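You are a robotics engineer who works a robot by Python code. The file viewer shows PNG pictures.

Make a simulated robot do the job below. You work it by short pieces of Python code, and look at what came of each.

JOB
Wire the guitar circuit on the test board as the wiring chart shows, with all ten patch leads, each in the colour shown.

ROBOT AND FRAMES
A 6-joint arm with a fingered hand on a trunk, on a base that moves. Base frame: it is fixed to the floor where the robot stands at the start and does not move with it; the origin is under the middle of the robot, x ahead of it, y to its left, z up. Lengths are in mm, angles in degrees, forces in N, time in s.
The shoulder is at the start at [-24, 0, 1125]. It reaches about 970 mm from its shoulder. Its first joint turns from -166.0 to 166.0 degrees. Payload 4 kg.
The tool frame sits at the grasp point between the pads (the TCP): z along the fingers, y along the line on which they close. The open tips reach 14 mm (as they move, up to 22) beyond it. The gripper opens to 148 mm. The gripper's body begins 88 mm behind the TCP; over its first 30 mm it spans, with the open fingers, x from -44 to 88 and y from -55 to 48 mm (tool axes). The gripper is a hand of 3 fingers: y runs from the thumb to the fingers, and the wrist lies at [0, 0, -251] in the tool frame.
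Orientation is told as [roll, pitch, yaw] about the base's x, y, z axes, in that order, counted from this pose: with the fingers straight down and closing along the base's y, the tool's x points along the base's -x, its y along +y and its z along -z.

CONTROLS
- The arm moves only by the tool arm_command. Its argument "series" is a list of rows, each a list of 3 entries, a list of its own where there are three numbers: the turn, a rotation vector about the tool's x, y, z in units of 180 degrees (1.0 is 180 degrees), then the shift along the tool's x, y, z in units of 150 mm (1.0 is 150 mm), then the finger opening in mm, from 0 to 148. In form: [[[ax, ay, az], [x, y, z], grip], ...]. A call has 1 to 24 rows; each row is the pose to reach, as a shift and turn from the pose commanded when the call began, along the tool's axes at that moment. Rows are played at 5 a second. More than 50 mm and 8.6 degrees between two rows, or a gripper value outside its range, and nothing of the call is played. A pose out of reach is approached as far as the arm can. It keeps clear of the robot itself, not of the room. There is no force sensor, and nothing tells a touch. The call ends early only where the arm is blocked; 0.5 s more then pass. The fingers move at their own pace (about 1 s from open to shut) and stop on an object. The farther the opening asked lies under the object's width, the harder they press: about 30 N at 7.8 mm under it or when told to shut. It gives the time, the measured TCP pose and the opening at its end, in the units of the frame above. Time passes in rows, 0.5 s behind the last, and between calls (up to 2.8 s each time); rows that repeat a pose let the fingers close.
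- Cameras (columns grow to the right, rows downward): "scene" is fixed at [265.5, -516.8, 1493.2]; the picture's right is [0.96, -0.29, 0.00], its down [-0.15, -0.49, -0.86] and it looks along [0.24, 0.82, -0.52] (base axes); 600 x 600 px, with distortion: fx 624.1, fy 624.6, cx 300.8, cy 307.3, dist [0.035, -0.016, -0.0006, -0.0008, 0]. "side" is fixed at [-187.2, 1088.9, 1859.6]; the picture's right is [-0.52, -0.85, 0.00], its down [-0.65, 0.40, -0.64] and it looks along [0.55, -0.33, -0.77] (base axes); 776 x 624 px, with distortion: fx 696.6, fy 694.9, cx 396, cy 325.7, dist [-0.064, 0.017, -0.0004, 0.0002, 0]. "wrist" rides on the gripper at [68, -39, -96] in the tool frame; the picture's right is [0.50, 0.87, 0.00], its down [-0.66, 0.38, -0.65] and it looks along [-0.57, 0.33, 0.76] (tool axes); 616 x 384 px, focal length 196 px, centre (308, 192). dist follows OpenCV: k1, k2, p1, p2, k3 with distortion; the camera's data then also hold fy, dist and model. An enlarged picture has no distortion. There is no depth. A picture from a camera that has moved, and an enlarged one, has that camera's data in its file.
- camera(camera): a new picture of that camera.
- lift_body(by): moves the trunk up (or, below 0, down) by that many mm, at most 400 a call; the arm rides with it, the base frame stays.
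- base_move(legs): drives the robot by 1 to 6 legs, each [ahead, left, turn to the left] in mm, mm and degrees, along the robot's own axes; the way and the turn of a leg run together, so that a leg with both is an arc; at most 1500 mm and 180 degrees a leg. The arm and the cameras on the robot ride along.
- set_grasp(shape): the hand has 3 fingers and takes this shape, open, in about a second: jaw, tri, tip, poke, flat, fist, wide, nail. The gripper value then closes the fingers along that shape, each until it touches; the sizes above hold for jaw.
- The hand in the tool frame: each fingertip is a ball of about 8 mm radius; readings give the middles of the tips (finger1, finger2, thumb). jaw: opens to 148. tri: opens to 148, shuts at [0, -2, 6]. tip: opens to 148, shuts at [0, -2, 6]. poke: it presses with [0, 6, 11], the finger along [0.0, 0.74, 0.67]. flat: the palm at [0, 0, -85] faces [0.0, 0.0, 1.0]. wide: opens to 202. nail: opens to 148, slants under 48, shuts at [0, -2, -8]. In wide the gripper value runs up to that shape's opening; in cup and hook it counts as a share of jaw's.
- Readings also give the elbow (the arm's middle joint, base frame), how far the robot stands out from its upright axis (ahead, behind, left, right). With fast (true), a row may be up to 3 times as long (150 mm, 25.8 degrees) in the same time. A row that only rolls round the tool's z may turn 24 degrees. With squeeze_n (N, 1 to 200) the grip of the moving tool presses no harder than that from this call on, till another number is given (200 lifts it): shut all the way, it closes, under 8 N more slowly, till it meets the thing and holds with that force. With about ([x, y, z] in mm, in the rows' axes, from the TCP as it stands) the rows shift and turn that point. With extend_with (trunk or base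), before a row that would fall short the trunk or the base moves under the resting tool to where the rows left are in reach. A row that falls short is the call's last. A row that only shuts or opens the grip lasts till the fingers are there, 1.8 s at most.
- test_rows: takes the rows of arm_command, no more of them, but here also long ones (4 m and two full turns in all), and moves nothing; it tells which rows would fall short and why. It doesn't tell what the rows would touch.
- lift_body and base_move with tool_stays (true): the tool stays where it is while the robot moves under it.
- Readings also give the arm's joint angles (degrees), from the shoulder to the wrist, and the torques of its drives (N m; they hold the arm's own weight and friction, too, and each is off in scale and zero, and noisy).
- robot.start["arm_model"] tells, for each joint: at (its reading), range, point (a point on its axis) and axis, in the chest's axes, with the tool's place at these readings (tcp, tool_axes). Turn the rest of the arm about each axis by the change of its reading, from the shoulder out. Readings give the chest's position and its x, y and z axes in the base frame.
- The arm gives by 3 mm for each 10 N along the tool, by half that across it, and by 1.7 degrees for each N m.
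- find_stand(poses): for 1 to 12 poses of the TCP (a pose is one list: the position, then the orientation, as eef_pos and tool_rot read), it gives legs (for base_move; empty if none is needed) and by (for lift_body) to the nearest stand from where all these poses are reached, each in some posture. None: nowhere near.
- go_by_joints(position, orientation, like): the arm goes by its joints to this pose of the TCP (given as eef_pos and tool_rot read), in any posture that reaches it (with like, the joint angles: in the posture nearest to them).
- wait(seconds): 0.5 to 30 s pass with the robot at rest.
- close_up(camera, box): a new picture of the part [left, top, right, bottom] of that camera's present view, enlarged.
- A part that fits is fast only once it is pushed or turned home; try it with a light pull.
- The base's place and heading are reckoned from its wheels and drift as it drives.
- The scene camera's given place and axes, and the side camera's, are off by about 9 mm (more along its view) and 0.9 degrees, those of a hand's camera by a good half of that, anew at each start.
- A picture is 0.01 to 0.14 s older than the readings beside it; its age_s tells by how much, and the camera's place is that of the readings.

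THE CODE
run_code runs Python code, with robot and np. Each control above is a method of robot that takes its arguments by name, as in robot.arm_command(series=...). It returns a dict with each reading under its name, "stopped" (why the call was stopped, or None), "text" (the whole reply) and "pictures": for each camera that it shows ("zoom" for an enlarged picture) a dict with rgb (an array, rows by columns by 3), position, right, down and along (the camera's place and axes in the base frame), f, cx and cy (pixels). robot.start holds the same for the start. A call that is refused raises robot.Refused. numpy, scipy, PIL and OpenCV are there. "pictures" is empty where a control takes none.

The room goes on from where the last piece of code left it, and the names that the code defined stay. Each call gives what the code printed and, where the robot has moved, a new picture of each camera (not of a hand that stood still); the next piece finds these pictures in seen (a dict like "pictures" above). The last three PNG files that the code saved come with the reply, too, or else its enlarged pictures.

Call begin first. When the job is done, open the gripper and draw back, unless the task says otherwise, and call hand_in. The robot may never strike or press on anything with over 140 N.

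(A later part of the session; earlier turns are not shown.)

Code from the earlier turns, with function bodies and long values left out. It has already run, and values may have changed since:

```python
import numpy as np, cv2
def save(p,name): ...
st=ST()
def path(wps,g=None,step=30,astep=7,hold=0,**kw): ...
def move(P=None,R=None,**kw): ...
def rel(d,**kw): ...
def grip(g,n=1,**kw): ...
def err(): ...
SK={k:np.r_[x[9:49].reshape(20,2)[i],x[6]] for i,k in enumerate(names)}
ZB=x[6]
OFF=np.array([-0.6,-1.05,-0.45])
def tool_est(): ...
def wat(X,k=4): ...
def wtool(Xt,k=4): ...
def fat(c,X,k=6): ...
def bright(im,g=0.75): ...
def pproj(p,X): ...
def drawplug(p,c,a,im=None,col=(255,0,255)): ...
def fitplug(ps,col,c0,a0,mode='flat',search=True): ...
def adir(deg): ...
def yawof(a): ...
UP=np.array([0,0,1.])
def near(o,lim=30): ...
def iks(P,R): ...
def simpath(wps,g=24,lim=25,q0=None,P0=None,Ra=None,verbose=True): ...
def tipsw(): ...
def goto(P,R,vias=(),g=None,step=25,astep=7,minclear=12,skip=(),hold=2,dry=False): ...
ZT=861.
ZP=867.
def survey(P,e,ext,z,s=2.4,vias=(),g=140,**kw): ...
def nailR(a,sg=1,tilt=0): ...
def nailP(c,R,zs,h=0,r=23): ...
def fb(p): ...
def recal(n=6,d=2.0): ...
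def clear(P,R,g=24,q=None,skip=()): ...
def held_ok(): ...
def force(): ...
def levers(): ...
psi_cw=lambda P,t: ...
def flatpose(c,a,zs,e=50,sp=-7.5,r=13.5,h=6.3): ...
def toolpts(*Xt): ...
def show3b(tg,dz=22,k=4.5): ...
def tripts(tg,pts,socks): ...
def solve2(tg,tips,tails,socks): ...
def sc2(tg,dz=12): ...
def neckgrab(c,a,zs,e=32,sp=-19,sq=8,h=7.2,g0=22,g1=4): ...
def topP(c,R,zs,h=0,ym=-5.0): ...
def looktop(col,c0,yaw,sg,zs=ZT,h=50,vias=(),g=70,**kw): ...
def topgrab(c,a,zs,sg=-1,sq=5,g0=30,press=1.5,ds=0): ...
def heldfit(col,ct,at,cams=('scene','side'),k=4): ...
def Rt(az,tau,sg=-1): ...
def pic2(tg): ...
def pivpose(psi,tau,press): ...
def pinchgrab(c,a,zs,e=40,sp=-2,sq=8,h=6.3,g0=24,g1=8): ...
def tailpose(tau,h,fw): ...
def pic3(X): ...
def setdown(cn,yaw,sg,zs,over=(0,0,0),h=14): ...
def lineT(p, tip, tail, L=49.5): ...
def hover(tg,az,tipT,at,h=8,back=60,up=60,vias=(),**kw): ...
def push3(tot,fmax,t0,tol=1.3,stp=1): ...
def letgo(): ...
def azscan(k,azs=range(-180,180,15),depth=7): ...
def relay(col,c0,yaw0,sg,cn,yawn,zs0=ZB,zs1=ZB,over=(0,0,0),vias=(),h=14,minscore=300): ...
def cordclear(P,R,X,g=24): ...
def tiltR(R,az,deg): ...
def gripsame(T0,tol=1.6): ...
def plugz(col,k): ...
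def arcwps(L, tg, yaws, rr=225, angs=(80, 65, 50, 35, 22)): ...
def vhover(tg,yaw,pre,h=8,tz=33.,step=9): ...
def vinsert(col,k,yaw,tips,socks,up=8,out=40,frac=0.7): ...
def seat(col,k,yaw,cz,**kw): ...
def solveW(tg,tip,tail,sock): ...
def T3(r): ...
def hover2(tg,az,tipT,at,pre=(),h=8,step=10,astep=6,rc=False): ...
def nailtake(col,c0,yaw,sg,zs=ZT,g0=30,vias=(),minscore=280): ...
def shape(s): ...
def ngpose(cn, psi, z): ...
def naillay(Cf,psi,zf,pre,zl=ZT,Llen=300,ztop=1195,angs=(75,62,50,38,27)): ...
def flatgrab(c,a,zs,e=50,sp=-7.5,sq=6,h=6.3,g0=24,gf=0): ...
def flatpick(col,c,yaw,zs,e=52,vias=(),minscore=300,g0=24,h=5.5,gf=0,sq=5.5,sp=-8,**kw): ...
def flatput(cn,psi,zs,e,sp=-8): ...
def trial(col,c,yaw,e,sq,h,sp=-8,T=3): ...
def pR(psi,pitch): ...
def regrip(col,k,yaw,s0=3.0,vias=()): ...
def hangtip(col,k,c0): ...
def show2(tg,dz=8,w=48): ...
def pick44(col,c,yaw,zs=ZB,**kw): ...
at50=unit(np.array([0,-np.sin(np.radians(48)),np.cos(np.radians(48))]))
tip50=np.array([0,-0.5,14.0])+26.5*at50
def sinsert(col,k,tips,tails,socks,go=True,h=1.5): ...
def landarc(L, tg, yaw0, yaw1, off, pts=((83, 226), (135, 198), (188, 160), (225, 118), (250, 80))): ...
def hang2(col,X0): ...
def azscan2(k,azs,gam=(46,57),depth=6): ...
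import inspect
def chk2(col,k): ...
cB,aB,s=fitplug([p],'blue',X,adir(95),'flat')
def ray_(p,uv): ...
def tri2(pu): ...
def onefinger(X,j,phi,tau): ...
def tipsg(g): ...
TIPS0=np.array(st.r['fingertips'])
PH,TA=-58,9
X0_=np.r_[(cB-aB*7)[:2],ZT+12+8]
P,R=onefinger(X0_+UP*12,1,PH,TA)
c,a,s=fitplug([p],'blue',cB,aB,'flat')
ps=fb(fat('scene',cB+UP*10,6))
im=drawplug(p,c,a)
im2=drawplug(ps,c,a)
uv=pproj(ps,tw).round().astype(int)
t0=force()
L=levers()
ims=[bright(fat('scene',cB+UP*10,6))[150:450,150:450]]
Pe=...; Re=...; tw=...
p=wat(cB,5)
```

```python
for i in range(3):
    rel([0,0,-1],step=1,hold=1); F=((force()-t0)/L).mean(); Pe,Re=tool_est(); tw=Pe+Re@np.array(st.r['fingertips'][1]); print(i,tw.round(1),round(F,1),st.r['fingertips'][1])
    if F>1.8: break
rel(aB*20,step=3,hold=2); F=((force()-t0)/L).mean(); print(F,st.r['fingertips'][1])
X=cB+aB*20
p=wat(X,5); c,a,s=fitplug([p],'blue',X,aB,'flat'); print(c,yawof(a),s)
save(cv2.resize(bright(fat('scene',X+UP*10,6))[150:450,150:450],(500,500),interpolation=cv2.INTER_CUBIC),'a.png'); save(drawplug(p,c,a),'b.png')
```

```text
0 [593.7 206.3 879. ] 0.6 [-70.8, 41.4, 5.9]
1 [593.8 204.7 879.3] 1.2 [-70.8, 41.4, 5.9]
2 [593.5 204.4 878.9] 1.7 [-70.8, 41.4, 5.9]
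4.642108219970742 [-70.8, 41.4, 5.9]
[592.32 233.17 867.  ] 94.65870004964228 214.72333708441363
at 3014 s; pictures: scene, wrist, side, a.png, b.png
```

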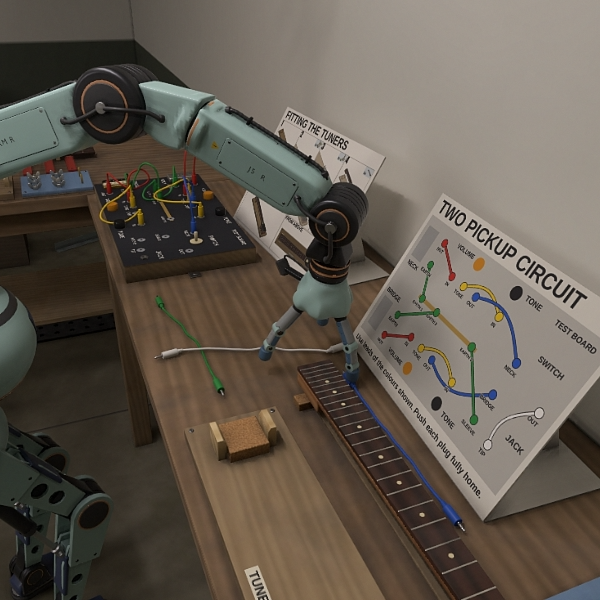

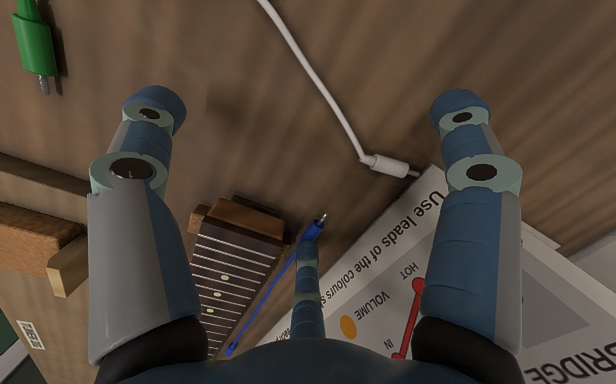

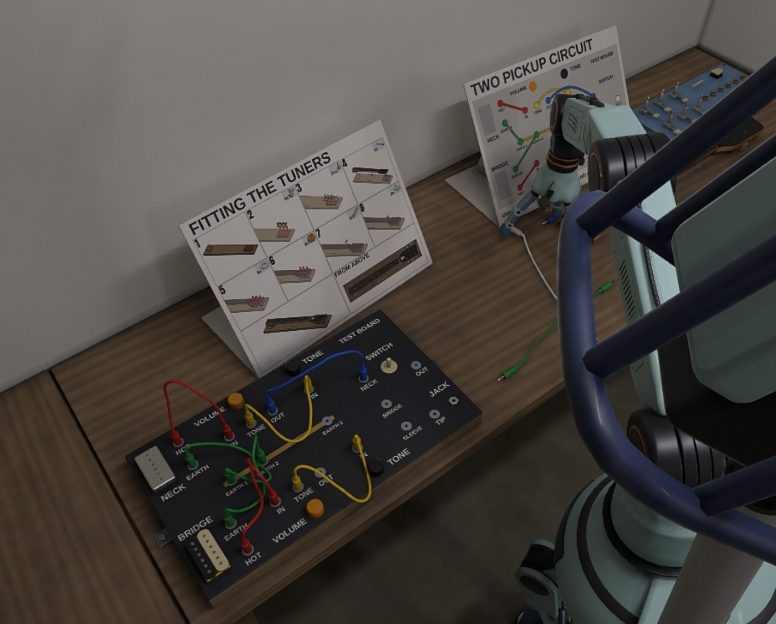

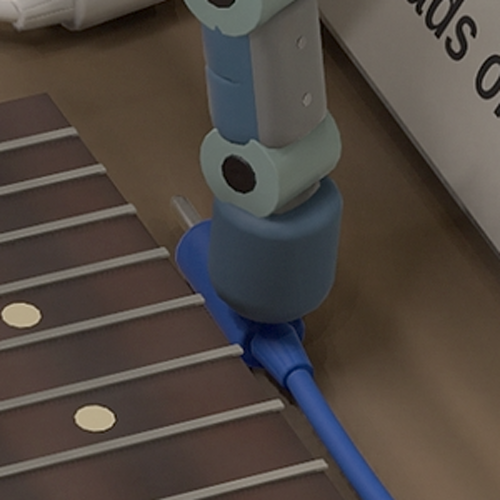

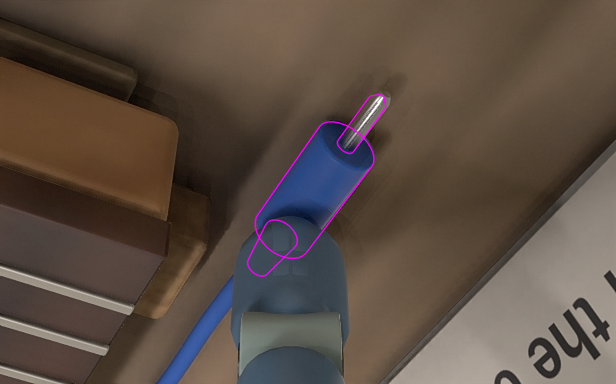

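```python
rel(aB*48,step=4,hold=2); print(((force()-t0)/L).mean())
rel([0,0,10],step=3,hold=1); rel([-10,0,70],step=10,hold=2)
X=cB+aB*68
p=wat(X,4); c,a,s=fitplug([p],'blue',X,aB,'flat'); print(c,yawof(a),s); save(drawplug(p,c,a),'b.png')
for sg in (1,-1):
    R=nailR(a,sg); P=nailP(c,R,ZT,0)
    print(sg,near(clear(P+OFF,R,30),35),near(clear(P+OFF+UP*55,R,70),35),[q.round() for q in iks(P,R)], 'thumb az',yawof(R@np.array([0,-1,0.])))
```

```text
5.231643972819244
[586.4  282.75 867.  ] 92.38423915332017 317.253254606371
1 {'table': (-4.4, 'f0'), 'cchart': (17.0, 'f0'), 'neck': (28.4, 'f2')} {'neck': (30.6, 'tip2'), 'cchart': (32.9, 'tip0')} [array([ 56.,  62.,   0.,  51.,   7.,  63., -32.])] thumb az -177.61576084667985
-1 {'neck': (-8.2, 'f0'), 'table': (-4.4, 'f0'), 'cchart': (7.9, 'f2')} {'neck': (-3.2, 'tip0'), 'cchart': (23.4, 'tip2')} [array([ 56.,  60.,   0.,  55.,   7.,  61., 147.])] thumb az 2.384239153320153
at 3020 s; pictures: scene, wrist, side, b.png
```

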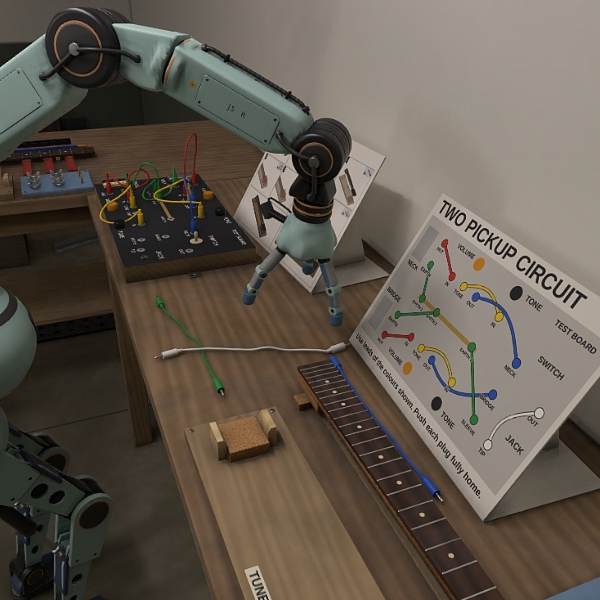

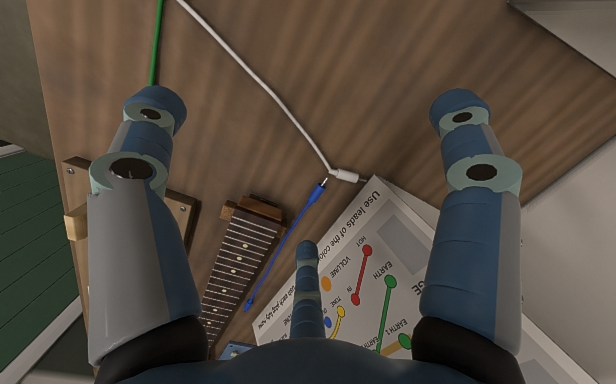

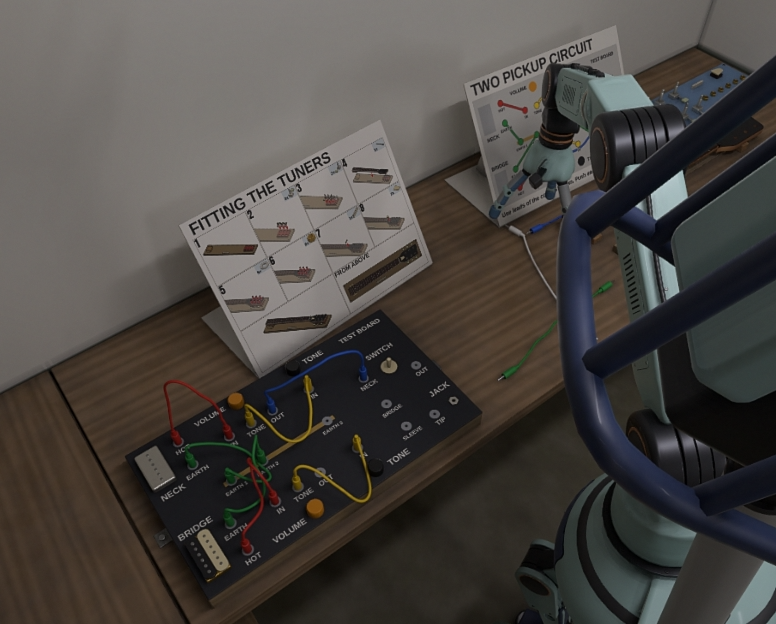

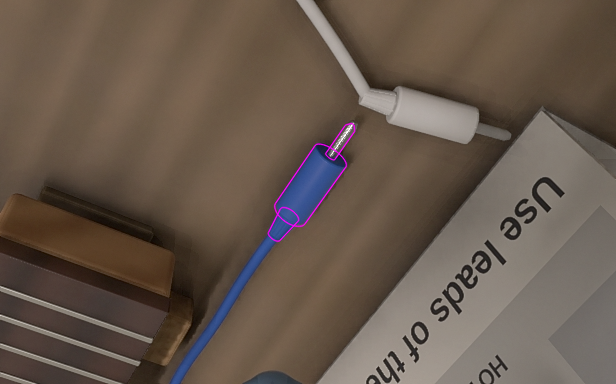

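```python
grip(70,3)
R=nailR(a,1); print(near(clear(topP(c,R,ZT,0)+OFF,R,30),30))
c,a,s=looktop('blue',c,yawof(a),1,zs=ZT)
assert s>280
recal(4); p=wat(c,4); c,a,s=fitplug([p],'blue',c,a,'flat',search=False); print(c,yawof(a))
topgrab(c,a,ZT,sg=1,g0=26,ds=-2); rel([0,0,25],step=4,hold=1); print(st.r['fingertips'],held_ok())
save(bright(wtool([0,-2,8],4)),'b.png')
```

```text
{'table': (9.6, 'f0'), 'cchart': (22.1, 'tip0'), 'neck': (28.4, 'f2')}
  ok end q [ 56.57  57.24   0.    50.14   6.87  68.51 -31.72] {}
plug [586.1  281.77 867.  ] yaw 92.2 score 370 {'table': (9.6, 'f0'), 'cchart': (22.3, 'tip0')} q [ 56.6  58.    0.   49.    6.9  69.  -32.2] [ 3.31 -0.08 -0.3 ]
recal [ 3.08  0.97 -0.65] [0.57 0.29 0.43] [0.1  0.1  0.42] [0. 0. 0.]
[585.77 283.2  867.  ] 92.27193994766502
down [-0.55 -0.51  2.  ] [9.04 8.53 8.03]
shut 15.7 [[11.1, 7.3, 4.8], [-11.5, 8.2, 5.2], [-0.7, -14.6, 6.0]] [-1.05 -0.91  1.9 ] [9.4 9.  8.2]
[[11.7, 7.2, 5.9], [-12.1, 6.8, 5.3], [0.2, -15.5, 4.7]] True
at 3032 s; pictures: scene, wrist, side, a.png, b.png
```

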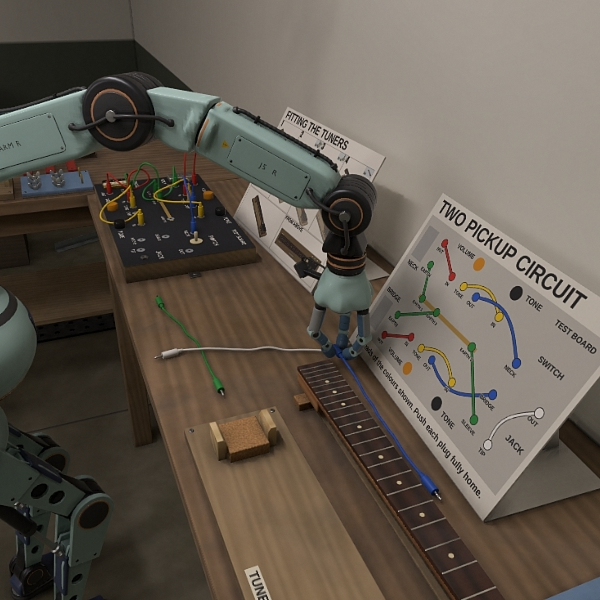

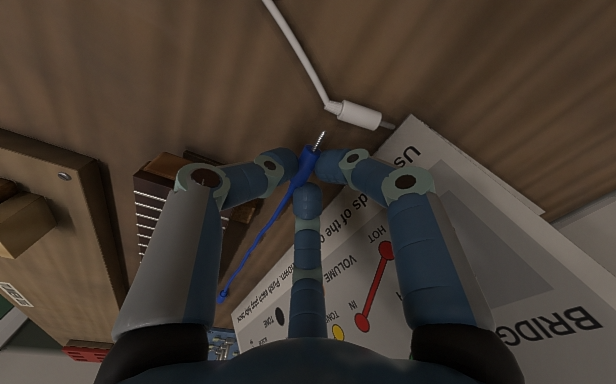

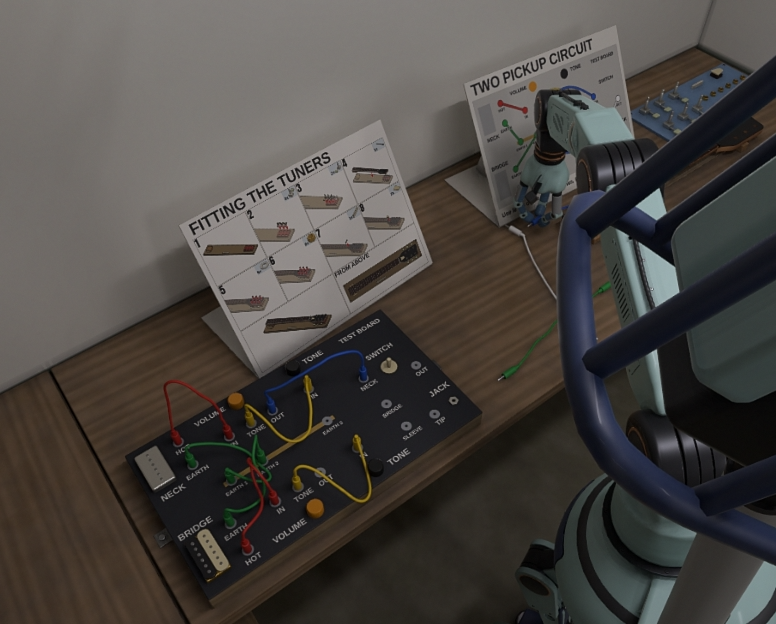

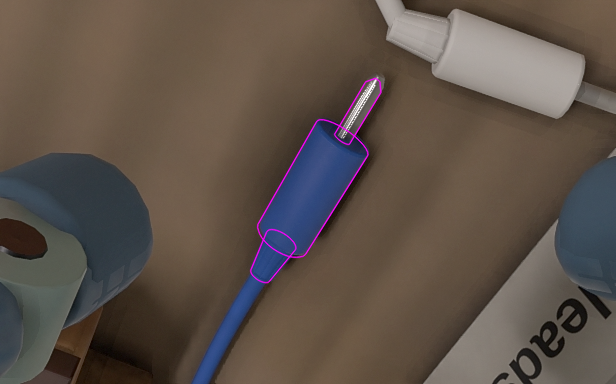

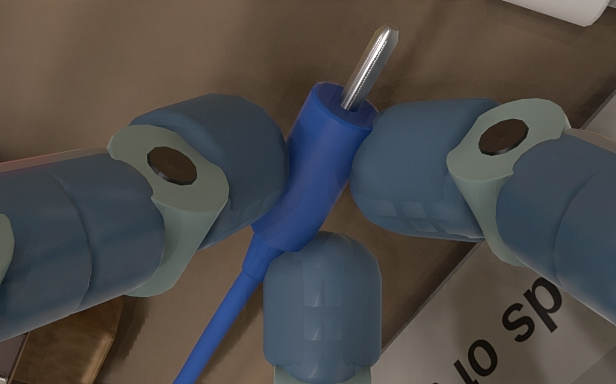

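```python
W=[]
for x,y,yw in [(582,350,93),(572,420,97),(550,490,103),(515,555,108)]:
    Rn=nailR(adir(yw),1); W.append((topP(np.array([x,y,ZT+6.]),Rn,ZT,25),Rn))
ok,q,w,qs=simpath(W,16); assert ok
path(W,step=9,astep=4,hold=1); print(st.r['fingertips'],held_ok())
if held_ok():
    cn=setdown((512,560),108,1,ZT)
    p=wat(cn,3); c,a,s=fitplug([p],'blue',cn,adir(108),'flat'); print('laid',c,yawof(a),s); save(drawplug(p,c,a),'b.png')
for az in (85,90,95,100): azscan2('sBRIDGE',[az])
for cc,yw in [((350,812),95),((345,812),95),((345,812),105),((345,812),88)]:
    P,R=flatpose(np.r_[cc,ZB+6],adir(yw),ZB,44); print(cc,yw,near(clear(P,R,24),25))
    R=nailR(adir(yw),1); print('   nail',near(clear(nailP(np.r_[cc,ZB+6],R,ZB,0)+OFF,R,30),25))
```

```text
ok end q [ 33.04  35.18   0.    95.34   6.1   43.21 -25.74] {}
[[11.7, 7.2, 5.9], [-12.1, 6.8, 5.3], [0.2, -15.5, 4.7]] True
  ok end q [ 32.41  37.16   0.    96.56   6.41  39.97 -25.57] {'table': (10.5, 'f0')}
[[11.7, 7.2, 5.9], [-12.1, 6.8, 5.3], [0.2, -15.5, 4.7]]
laid [511.25 562.6  867.  ] 112.53808643241062 363.07993095055275
sBRIDGE 85 ([-15, 93, -30, 80, 156], {'plugs': (15.8, 'cam')}) ([-17, 86, -33, 91, 158], {'plugs': (-0.7, 'cam')})
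sBRIDGE 90 ([-16, 95, -33, 78, 155], {}) ([-18, 89, -36, 88, 157], {'plugs': (8.7, 'cam')})
sBRIDGE 95 ([-17, 98, -36, 75, 154], {}) ([-20, 92, -39, 85, 157], {'plugs': (18.5, 'cam')})
sBRIDGE 100 ([-19, 101, -39, 73, 153], {'plugs': (15.8, 'f2')}) ([-21, 96, -42, 83, 156], {'plugs': (15.4, 'f2')})
(350, 812) 95 {'board': (-0.0, 'f1'), 'switch': (13.1, 'f0'), 'plugs': (18.8, 'f0')}
   nail {'board': (-4.4, 'f2')}
(345, 812) 95 {'board': (0.0, 'f0'), 'switch': (17.1, 'f0'), 'plugs': (22.6, 'f0')}
   nail {'board': (-4.4, 'f2')}
(345, 812) 105 {'board': (-0.1, 'f0'), 'plugs': (10.7, 'f0'), 'switch': (14.9, 'f0')}
   nail {'board': (-4.3, 'f1'), 'plugs': (20.8, 'f1')}
(345, 812) 88 {'board': (-0.0, 'f0'), 'switch': (20.1, 'f0')}
   nail {'board': (-4.4, 'f2')}
at 3046 s; pictures: scene, wrist, side, b.png
```

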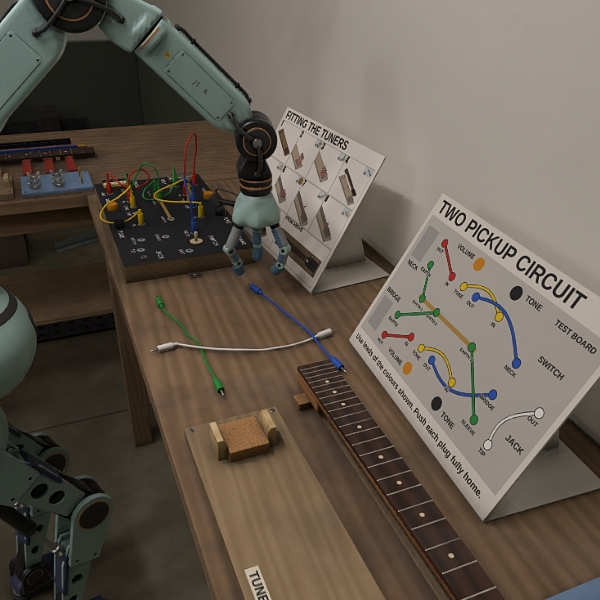

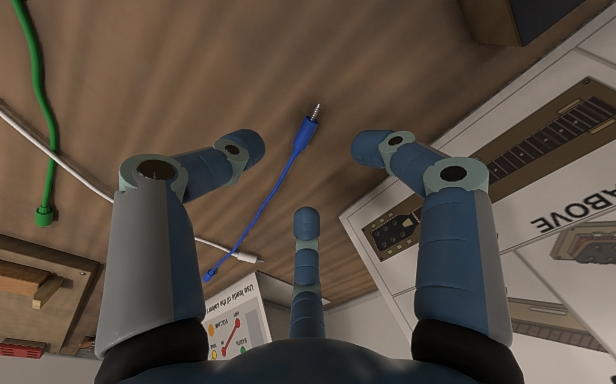

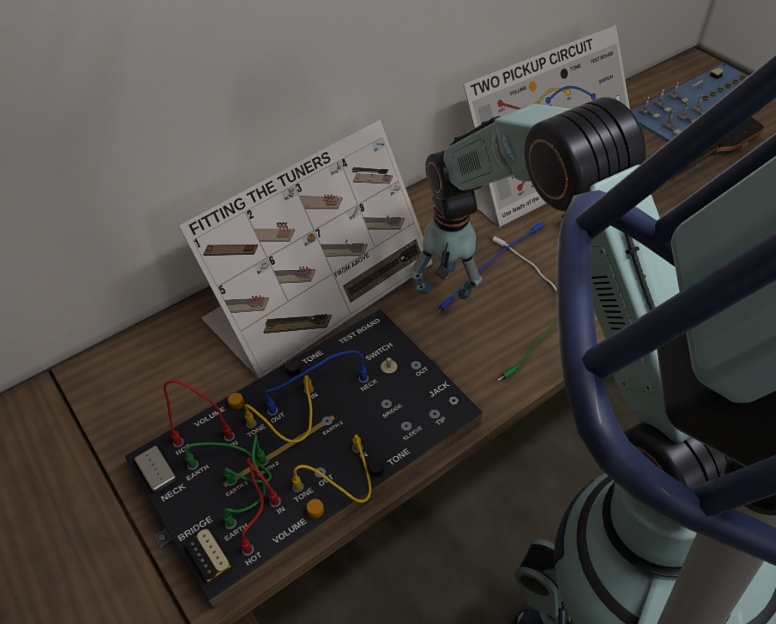

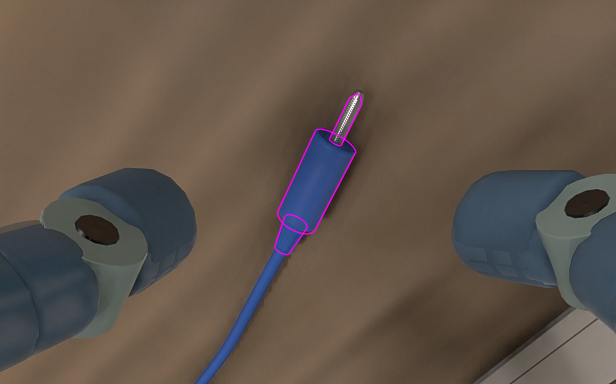

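```python
rel([-25,0,50],step=12,hold=1)
c,a=nailtake('blue',c[:2],yawof(a),1); assert st.r['finger_gap']>10
pre=[(520,525,960,110),(535,450,1060,106),(550,370,1130,102),(560,310,1178,100),(545,320,1205,96),(460,440,1205,90)]
p,cn=naillay((344,812),88,ZB,pre,ztop=1205)
c,a,s=fitplug([p],'blue',cn,adir(90),'flat'); print(c,yawof(a),s); save(drawplug(p,c,a),'a.png')
```

```text
ok end q [ 32.33  33.06   0.    96.08   5.84  44.52 -29.28] {}
plug [511.56 562.76 867.  ] yaw 112.2 score 358 {'table': (3.2, 'f0')} q [ 32.6  33.    0.   96.8   6.2  43.5 -29.8]
recal [ 0.03 -0.38 -0.4 ] [0.13 0.32 0.57] [ 0.1  -0.5  -0.14] [0. 0. 0.]
down [-0.28 -0.34 -0.55] [6.12 6.62 6.76]
shut 15.8 [[10.3, 8.1, -10.2], [-11.4, 6.3, -10.0], [0.5, -16.2, -7.7]] [-0.48 -0.34 -0.95]
lifted [[10.0, 6.6, -10.5], [-11.4, 6.3, -10.0], [0.5, -16.2, -7.7]] 15.7
  ok end q [ -1.99  19.44   0.   118.03  -0.46  34.86  33.87] {}
[[10.0, 6.6, -10.5], [-10.7, 7.3, -10.7], [0.5, -16.2, -7.7]]
[[10.0, 6.6, -10.5], [-10.7, 7.3, -10.7], [0.0, -16.1, -9.0]]
[346.23 810.93 907.11] 89.67252206204445 344.46513038467924
at 3090 s; pictures: scene, wrist, side, b.png, a.png
```

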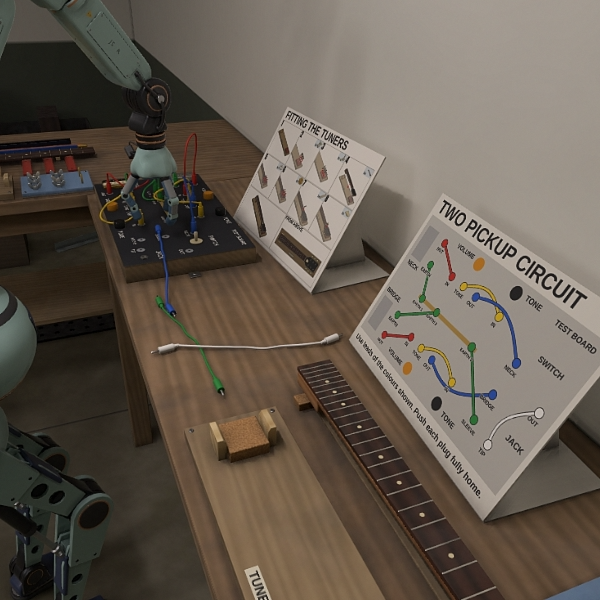

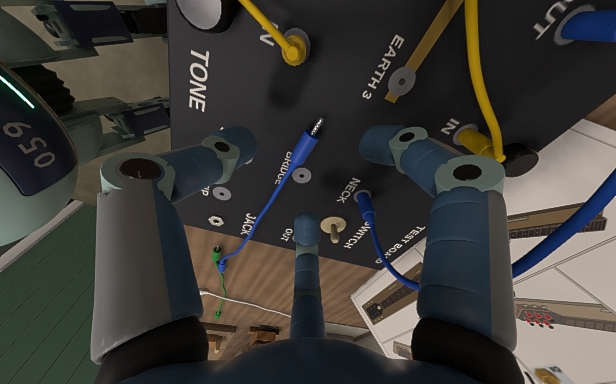

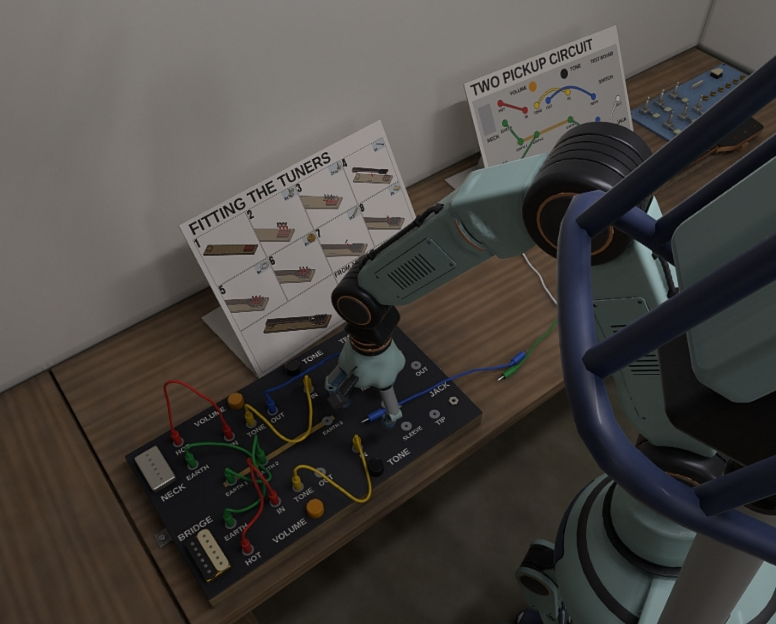

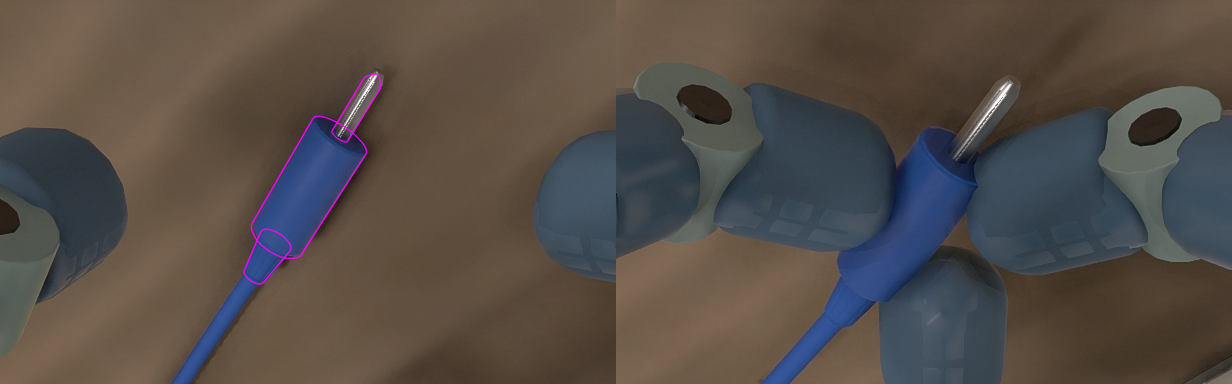

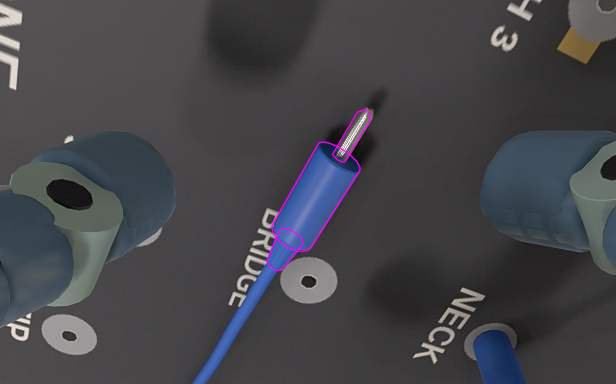

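```python
rel([-10,-10,75],step=12,hold=1); shape('tri')
X=c.copy(); pp=[fb(fat('side',X,6)),fb(fat('scene',X,6))]
c1,a1,s=fitplug(pp,'blue',X,a,'free'); print(c1,a1,s)
save(np.hstack([cv2.resize(drawplug(p,c1,a1),(500,450)) for p in pp]),'a.png')
azscan2('TIP',range(60,121,10)); azscan2('SLEEVE',range(50,121,10))
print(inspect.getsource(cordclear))
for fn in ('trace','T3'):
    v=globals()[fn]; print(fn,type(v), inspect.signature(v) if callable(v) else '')
```

```text
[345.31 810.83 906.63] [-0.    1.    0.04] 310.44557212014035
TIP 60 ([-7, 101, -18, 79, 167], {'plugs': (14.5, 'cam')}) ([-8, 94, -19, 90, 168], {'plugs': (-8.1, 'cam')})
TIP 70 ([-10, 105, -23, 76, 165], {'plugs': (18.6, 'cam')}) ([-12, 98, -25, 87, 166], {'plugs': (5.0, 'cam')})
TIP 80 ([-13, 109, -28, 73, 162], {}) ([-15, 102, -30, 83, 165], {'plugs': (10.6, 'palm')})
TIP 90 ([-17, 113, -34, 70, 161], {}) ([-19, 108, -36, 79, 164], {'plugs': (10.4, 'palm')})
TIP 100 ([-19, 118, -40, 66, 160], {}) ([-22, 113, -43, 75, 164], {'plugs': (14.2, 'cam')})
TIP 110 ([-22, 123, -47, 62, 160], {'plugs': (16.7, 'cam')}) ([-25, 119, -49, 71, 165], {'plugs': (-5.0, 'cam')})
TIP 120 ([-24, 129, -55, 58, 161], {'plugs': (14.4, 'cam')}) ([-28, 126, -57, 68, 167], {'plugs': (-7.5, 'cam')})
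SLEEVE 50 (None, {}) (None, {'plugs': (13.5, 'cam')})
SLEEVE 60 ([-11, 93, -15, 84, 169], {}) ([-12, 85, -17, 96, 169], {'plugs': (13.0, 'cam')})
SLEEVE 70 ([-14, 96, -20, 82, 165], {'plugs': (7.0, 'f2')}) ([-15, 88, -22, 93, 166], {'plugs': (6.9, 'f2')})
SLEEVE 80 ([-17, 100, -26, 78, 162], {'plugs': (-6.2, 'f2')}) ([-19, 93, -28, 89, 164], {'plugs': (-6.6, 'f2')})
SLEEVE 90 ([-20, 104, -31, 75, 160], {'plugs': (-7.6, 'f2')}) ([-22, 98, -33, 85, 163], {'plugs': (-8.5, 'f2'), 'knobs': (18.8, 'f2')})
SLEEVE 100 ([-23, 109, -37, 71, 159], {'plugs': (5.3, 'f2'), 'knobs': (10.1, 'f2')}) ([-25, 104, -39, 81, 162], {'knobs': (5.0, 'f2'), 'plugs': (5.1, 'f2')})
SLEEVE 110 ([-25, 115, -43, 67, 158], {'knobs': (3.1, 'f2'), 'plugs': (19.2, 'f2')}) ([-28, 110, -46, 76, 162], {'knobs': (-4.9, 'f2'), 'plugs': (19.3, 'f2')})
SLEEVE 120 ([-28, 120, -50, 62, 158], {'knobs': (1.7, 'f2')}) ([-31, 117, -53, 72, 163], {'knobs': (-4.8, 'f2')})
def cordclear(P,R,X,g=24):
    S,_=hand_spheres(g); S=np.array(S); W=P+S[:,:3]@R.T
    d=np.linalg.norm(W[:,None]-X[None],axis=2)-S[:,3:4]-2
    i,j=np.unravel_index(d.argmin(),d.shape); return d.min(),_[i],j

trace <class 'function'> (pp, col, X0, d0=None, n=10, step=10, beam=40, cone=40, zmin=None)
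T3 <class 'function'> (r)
at 3093 s; pictures: scene, wrist, side, a.png
```

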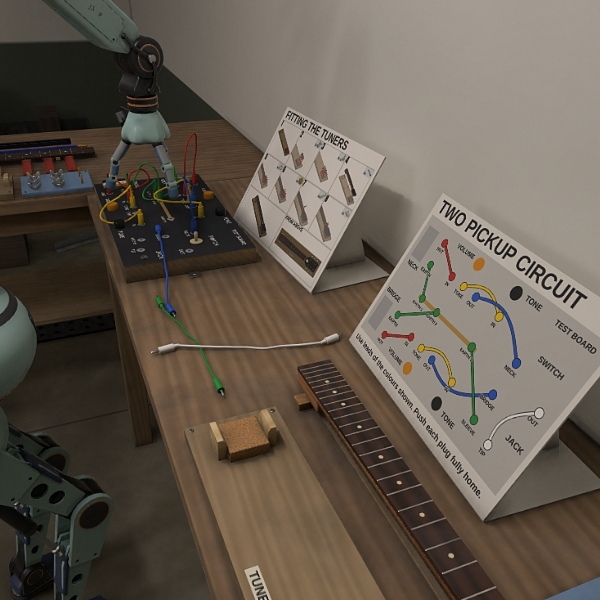

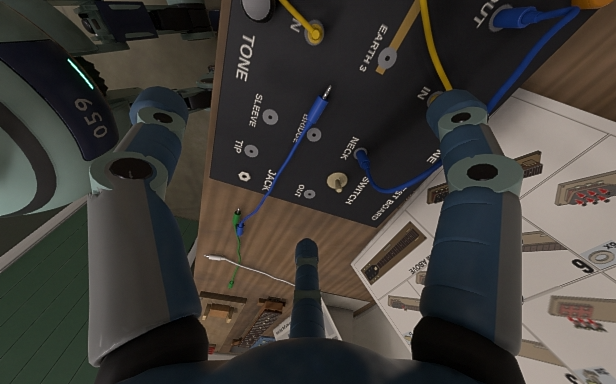

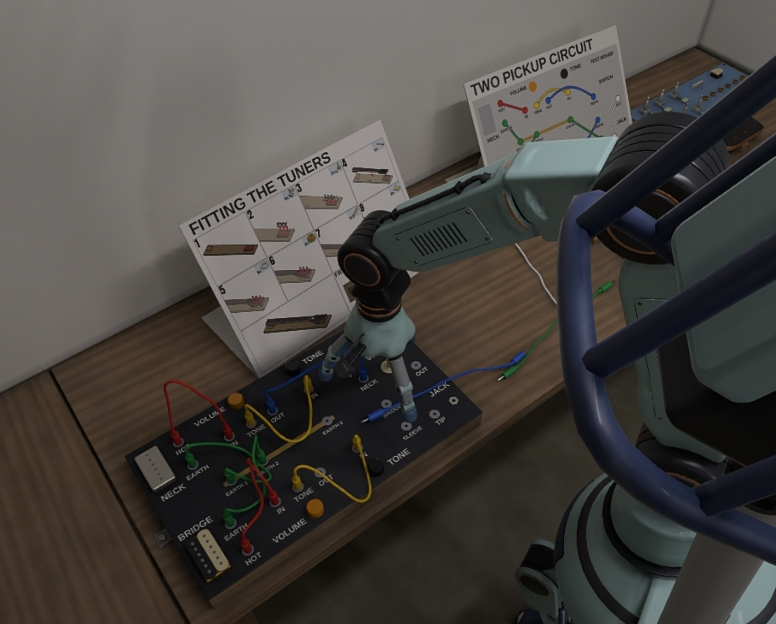

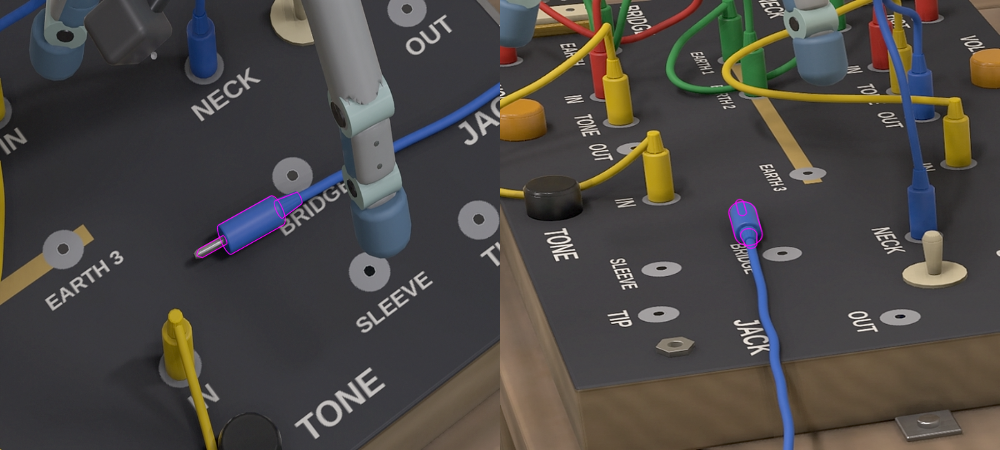

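```python
grip(60,3)
ok=pick44('blue',c[:2],yawof(a),zs=ZB,minscore=250); print(ok, st.P, st.q)
if ok:
    tg=SK['TIP']
    pre=[(np.array([332,785,950.]),pR(88,0)),(np.array([315,760,957.]),pR(86,25)),(np.array([304,742,963.]),pR(85,60))]
    hover2(tg,85,tip50,at50,pre,h=9)
```

```text
pre {'board': (-0.0, 'f1'), 'switch': (17.5, 'f0')} [array([  24.,   27.,    0.,  131.,  -97.,  -49., -159.]), array([ 24.,  27.,   0., 131.,  83.,  49.,  21.])]
  ok end q [ 27.28  18.65   0.   131.44  73.68  52.33  29.88] {}
plug [345.72 809.89 907.11] yaw 89.5 score 409 {'board': (-0.1, 'f0'), 'switch': (17.7, 'f0')} q [ 27.6  18.9   0.  131.2  73.2  52.7  30.2]
recal [ 0.55 -0.25  0.87] [0.68 0.3  0.61] [0.   0.35 0.15] [0.07 0.05 0.08]
again [345.74 809.76 907.11] 89.24498116255764
bias [ 0.7  1.3 -0.1] tips z [ 7.4  6.9 27.8]
shut [[11.9, 5.7, 4.4], [-12.3, 4.9, 3.4], [-0.1, -13.1, 4.7]] tips z [ 6.9  8.2 20.2]
lifted [[12.4, 6.1, 3.8], [-12.3, 4.9, 3.4], [-0.1, -13.1, 4.7]]
True [346.18 800.41 935.  ] [ 24.2  23.5   0.  131.9  80.6  49.5  23.7]
  ok end q [-15.62  31.69   0.   109.53 -31.27  74.95 161.2 ] {}
[[6.8, 4.2, 6.6], [-6.9, 3.9, 8.2], [0.4, -8.1, 6.6]] [-1.1  0.9  1.1] [-15.6  31.6   0.  110.  -31.4  74.4 161.8]
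at 3127 s; pictures: scene, wrist, side, b.png, a.png
```

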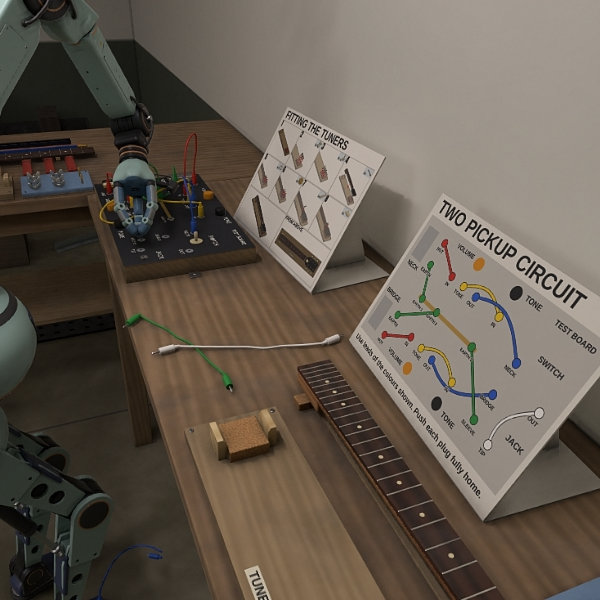

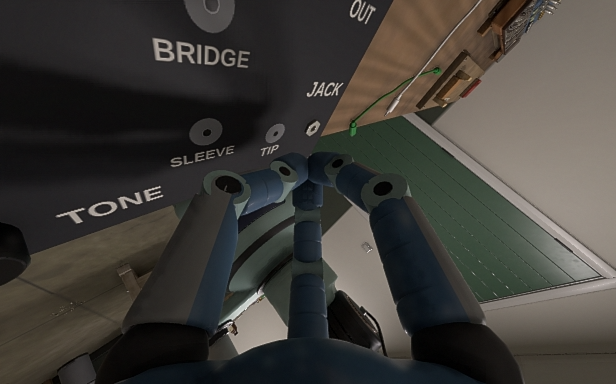

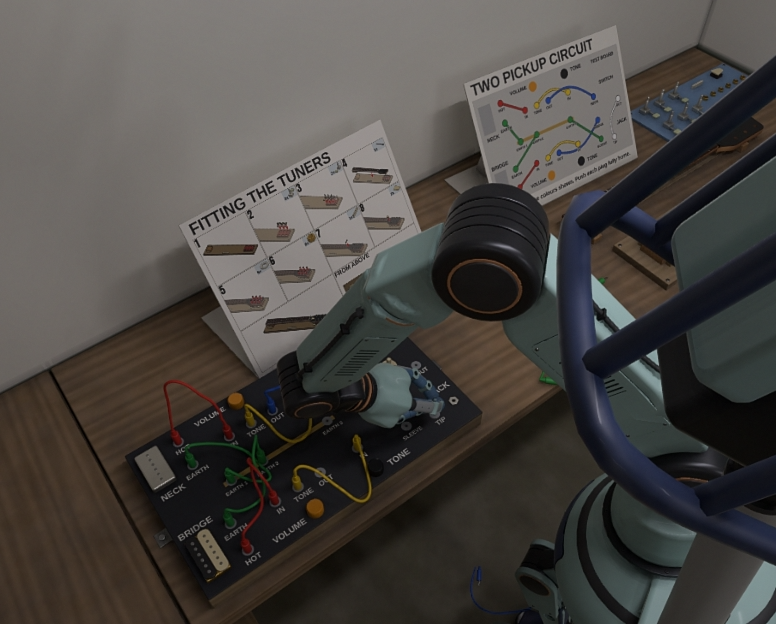

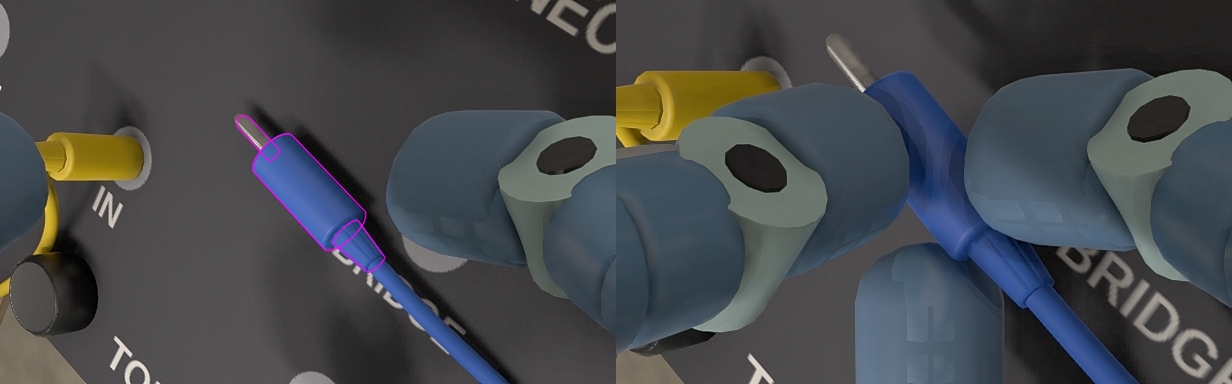

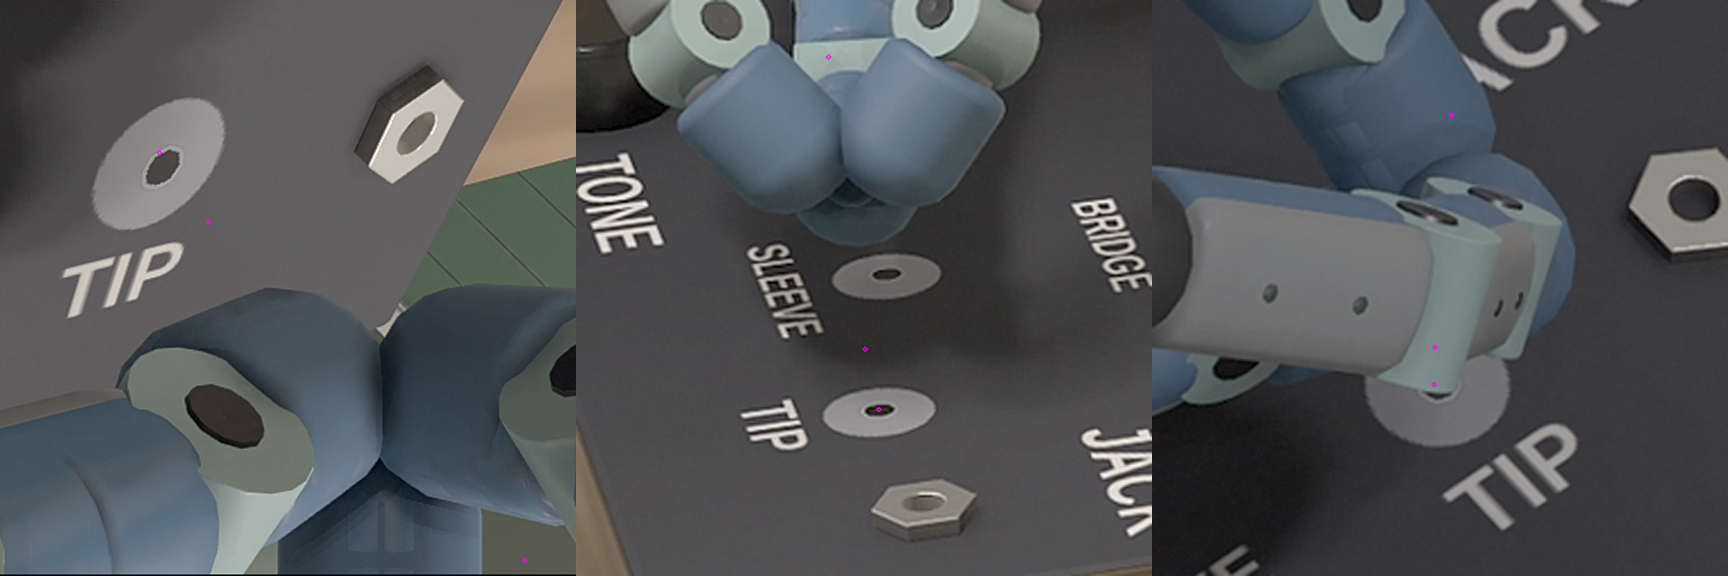

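```python
rel([0,0,90],step=15,hold=1)
T=survey([400,500,1070],[0,15,-30],(200,600,220,680),ZP,vias=[[340,680,1080]],s=1.8); save(T[1],'b.png')
print({k:st.r[k] for k in st.r if k not in('pictures','text')})
z1=robot.close_up(camera='scene',box=[70,500,200,600])['pictures']['zoom']; z2=robot.close_up(camera='side',box=[440,540,560,624])['pictures']['zoom']
save(np.hstack([cv2.resize(bright(z1['rgb'],0.55),(650,500)),cv2.resize(bright(z2['rgb'],0.55),(714,500))]),'a.png'); print(z1['rgb'].shape,z2['rgb'].shape)
```

```text
ok end q [ 45.94  16.33   0.    99.04   9.22  74.21 -80.54] {}
{'stopped': None, 't': 3136.8, 'eef_pos': [399.1, 499.7, 1069.9], 'tool_rot': [0.0, 14.7, -30.1], 'finger_gap': 139.3, 'shape': 'tri', 'fingertips': [[67.5, 38.8, 5.8], [-66.7, 39.0, 5.9], [0.2, -78.1, 6.2]], 'joint angles': [46.2, 16.0, 0.0, 99.7, 9.2, 73.6, -80.7], 'joint torques': [1.47, -14.43, 0.32, -7.73, 0.06, 0.29, -0.07], 'elbow': [155.9, 568.9, 1457.1], "joints allow a turn about the tool's z of": [250.0, -90.0], 'trunk travel left (down, up)': [-272.0, 44.0], 'robot x, y, heading': [3.1, 600.3, 29.6], 'stands out': [387.0, 279.0, 366.0, 399.0], 'chest position': array([ -45.61,  571.87, 1127.  ]), 'chest axes': array([[ 0.86,  0.49, -0.13],
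       [-0.49,  0.87,  0.  ],
       [ 0.12,  0.07,  0.99]]), 'raw': ([399.1, 500.6, 1069.9], [0.0, 14.7, -30.0])}
(600, 600, 3) (628, 776, 3)
at 3137 s; pictures: scene, wrist, side, b.png, a.png
```

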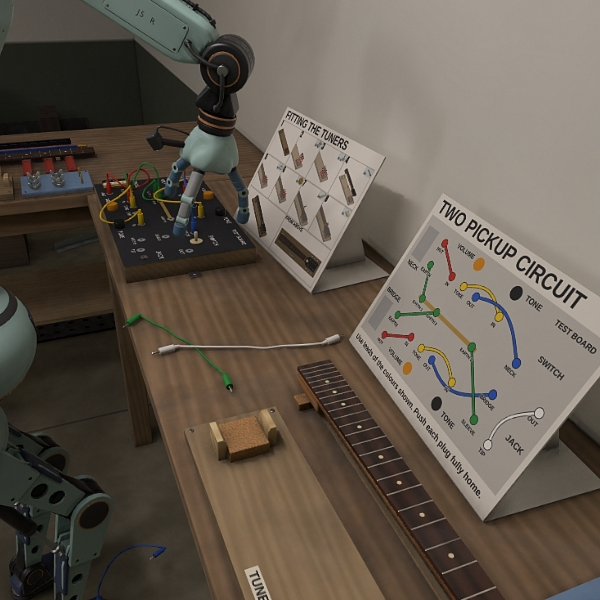

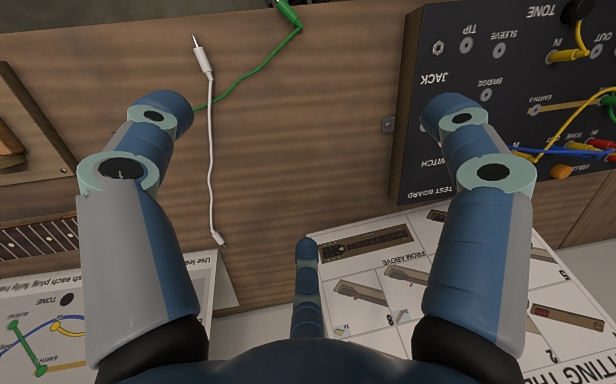

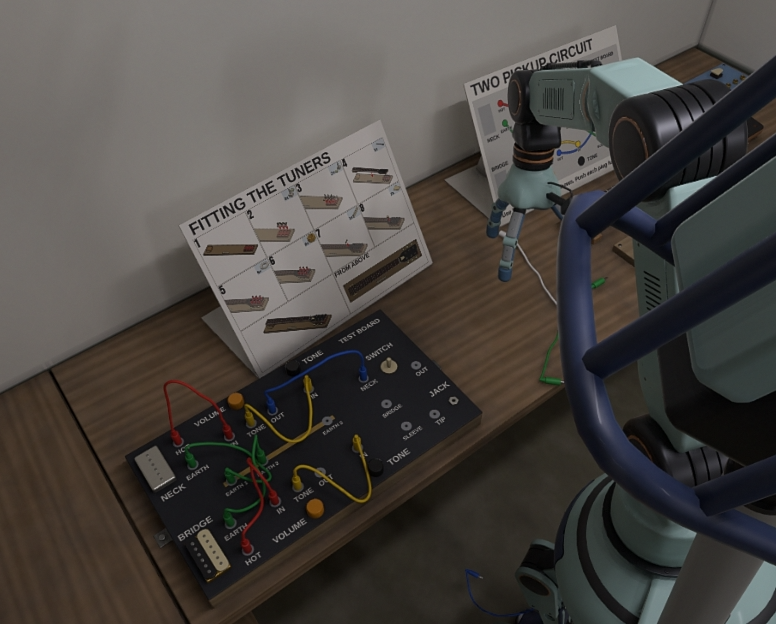

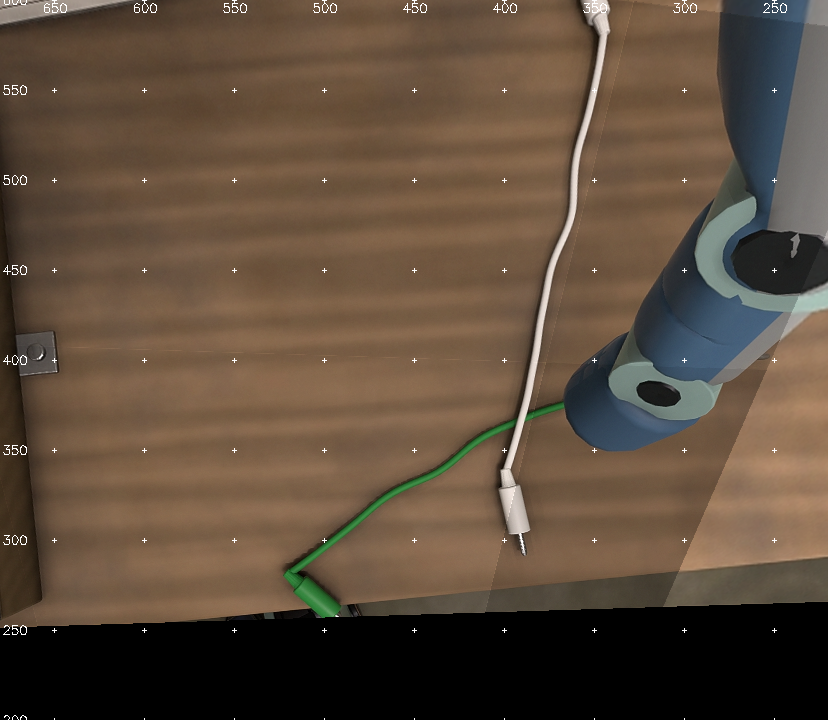

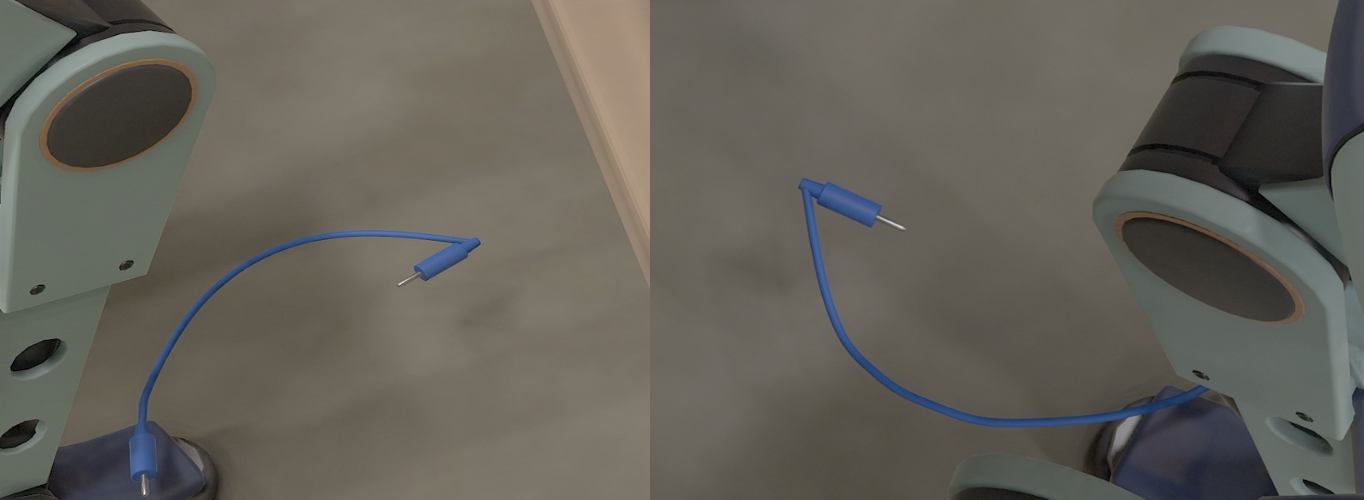

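```python
robot.wait(seconds=3)
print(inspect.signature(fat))
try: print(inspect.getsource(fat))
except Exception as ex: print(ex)
Xf=np.array([170,760,20.])
for cam in ('scene','side'):
    p=robot.camera(camera=cam)['pictures'][cam]
pa=fb(fat('scene',np.array([160,740,40.]),5)); pb=fb(fat('side',np.array([160,740,40.]),5))
save(bright(pa,0.55),'a.png'); save(bright(pb,0.55),'b.png')
```

```text
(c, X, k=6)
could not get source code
at 3140 s; pictures: scene, wrist, side, a.png, b.png
```

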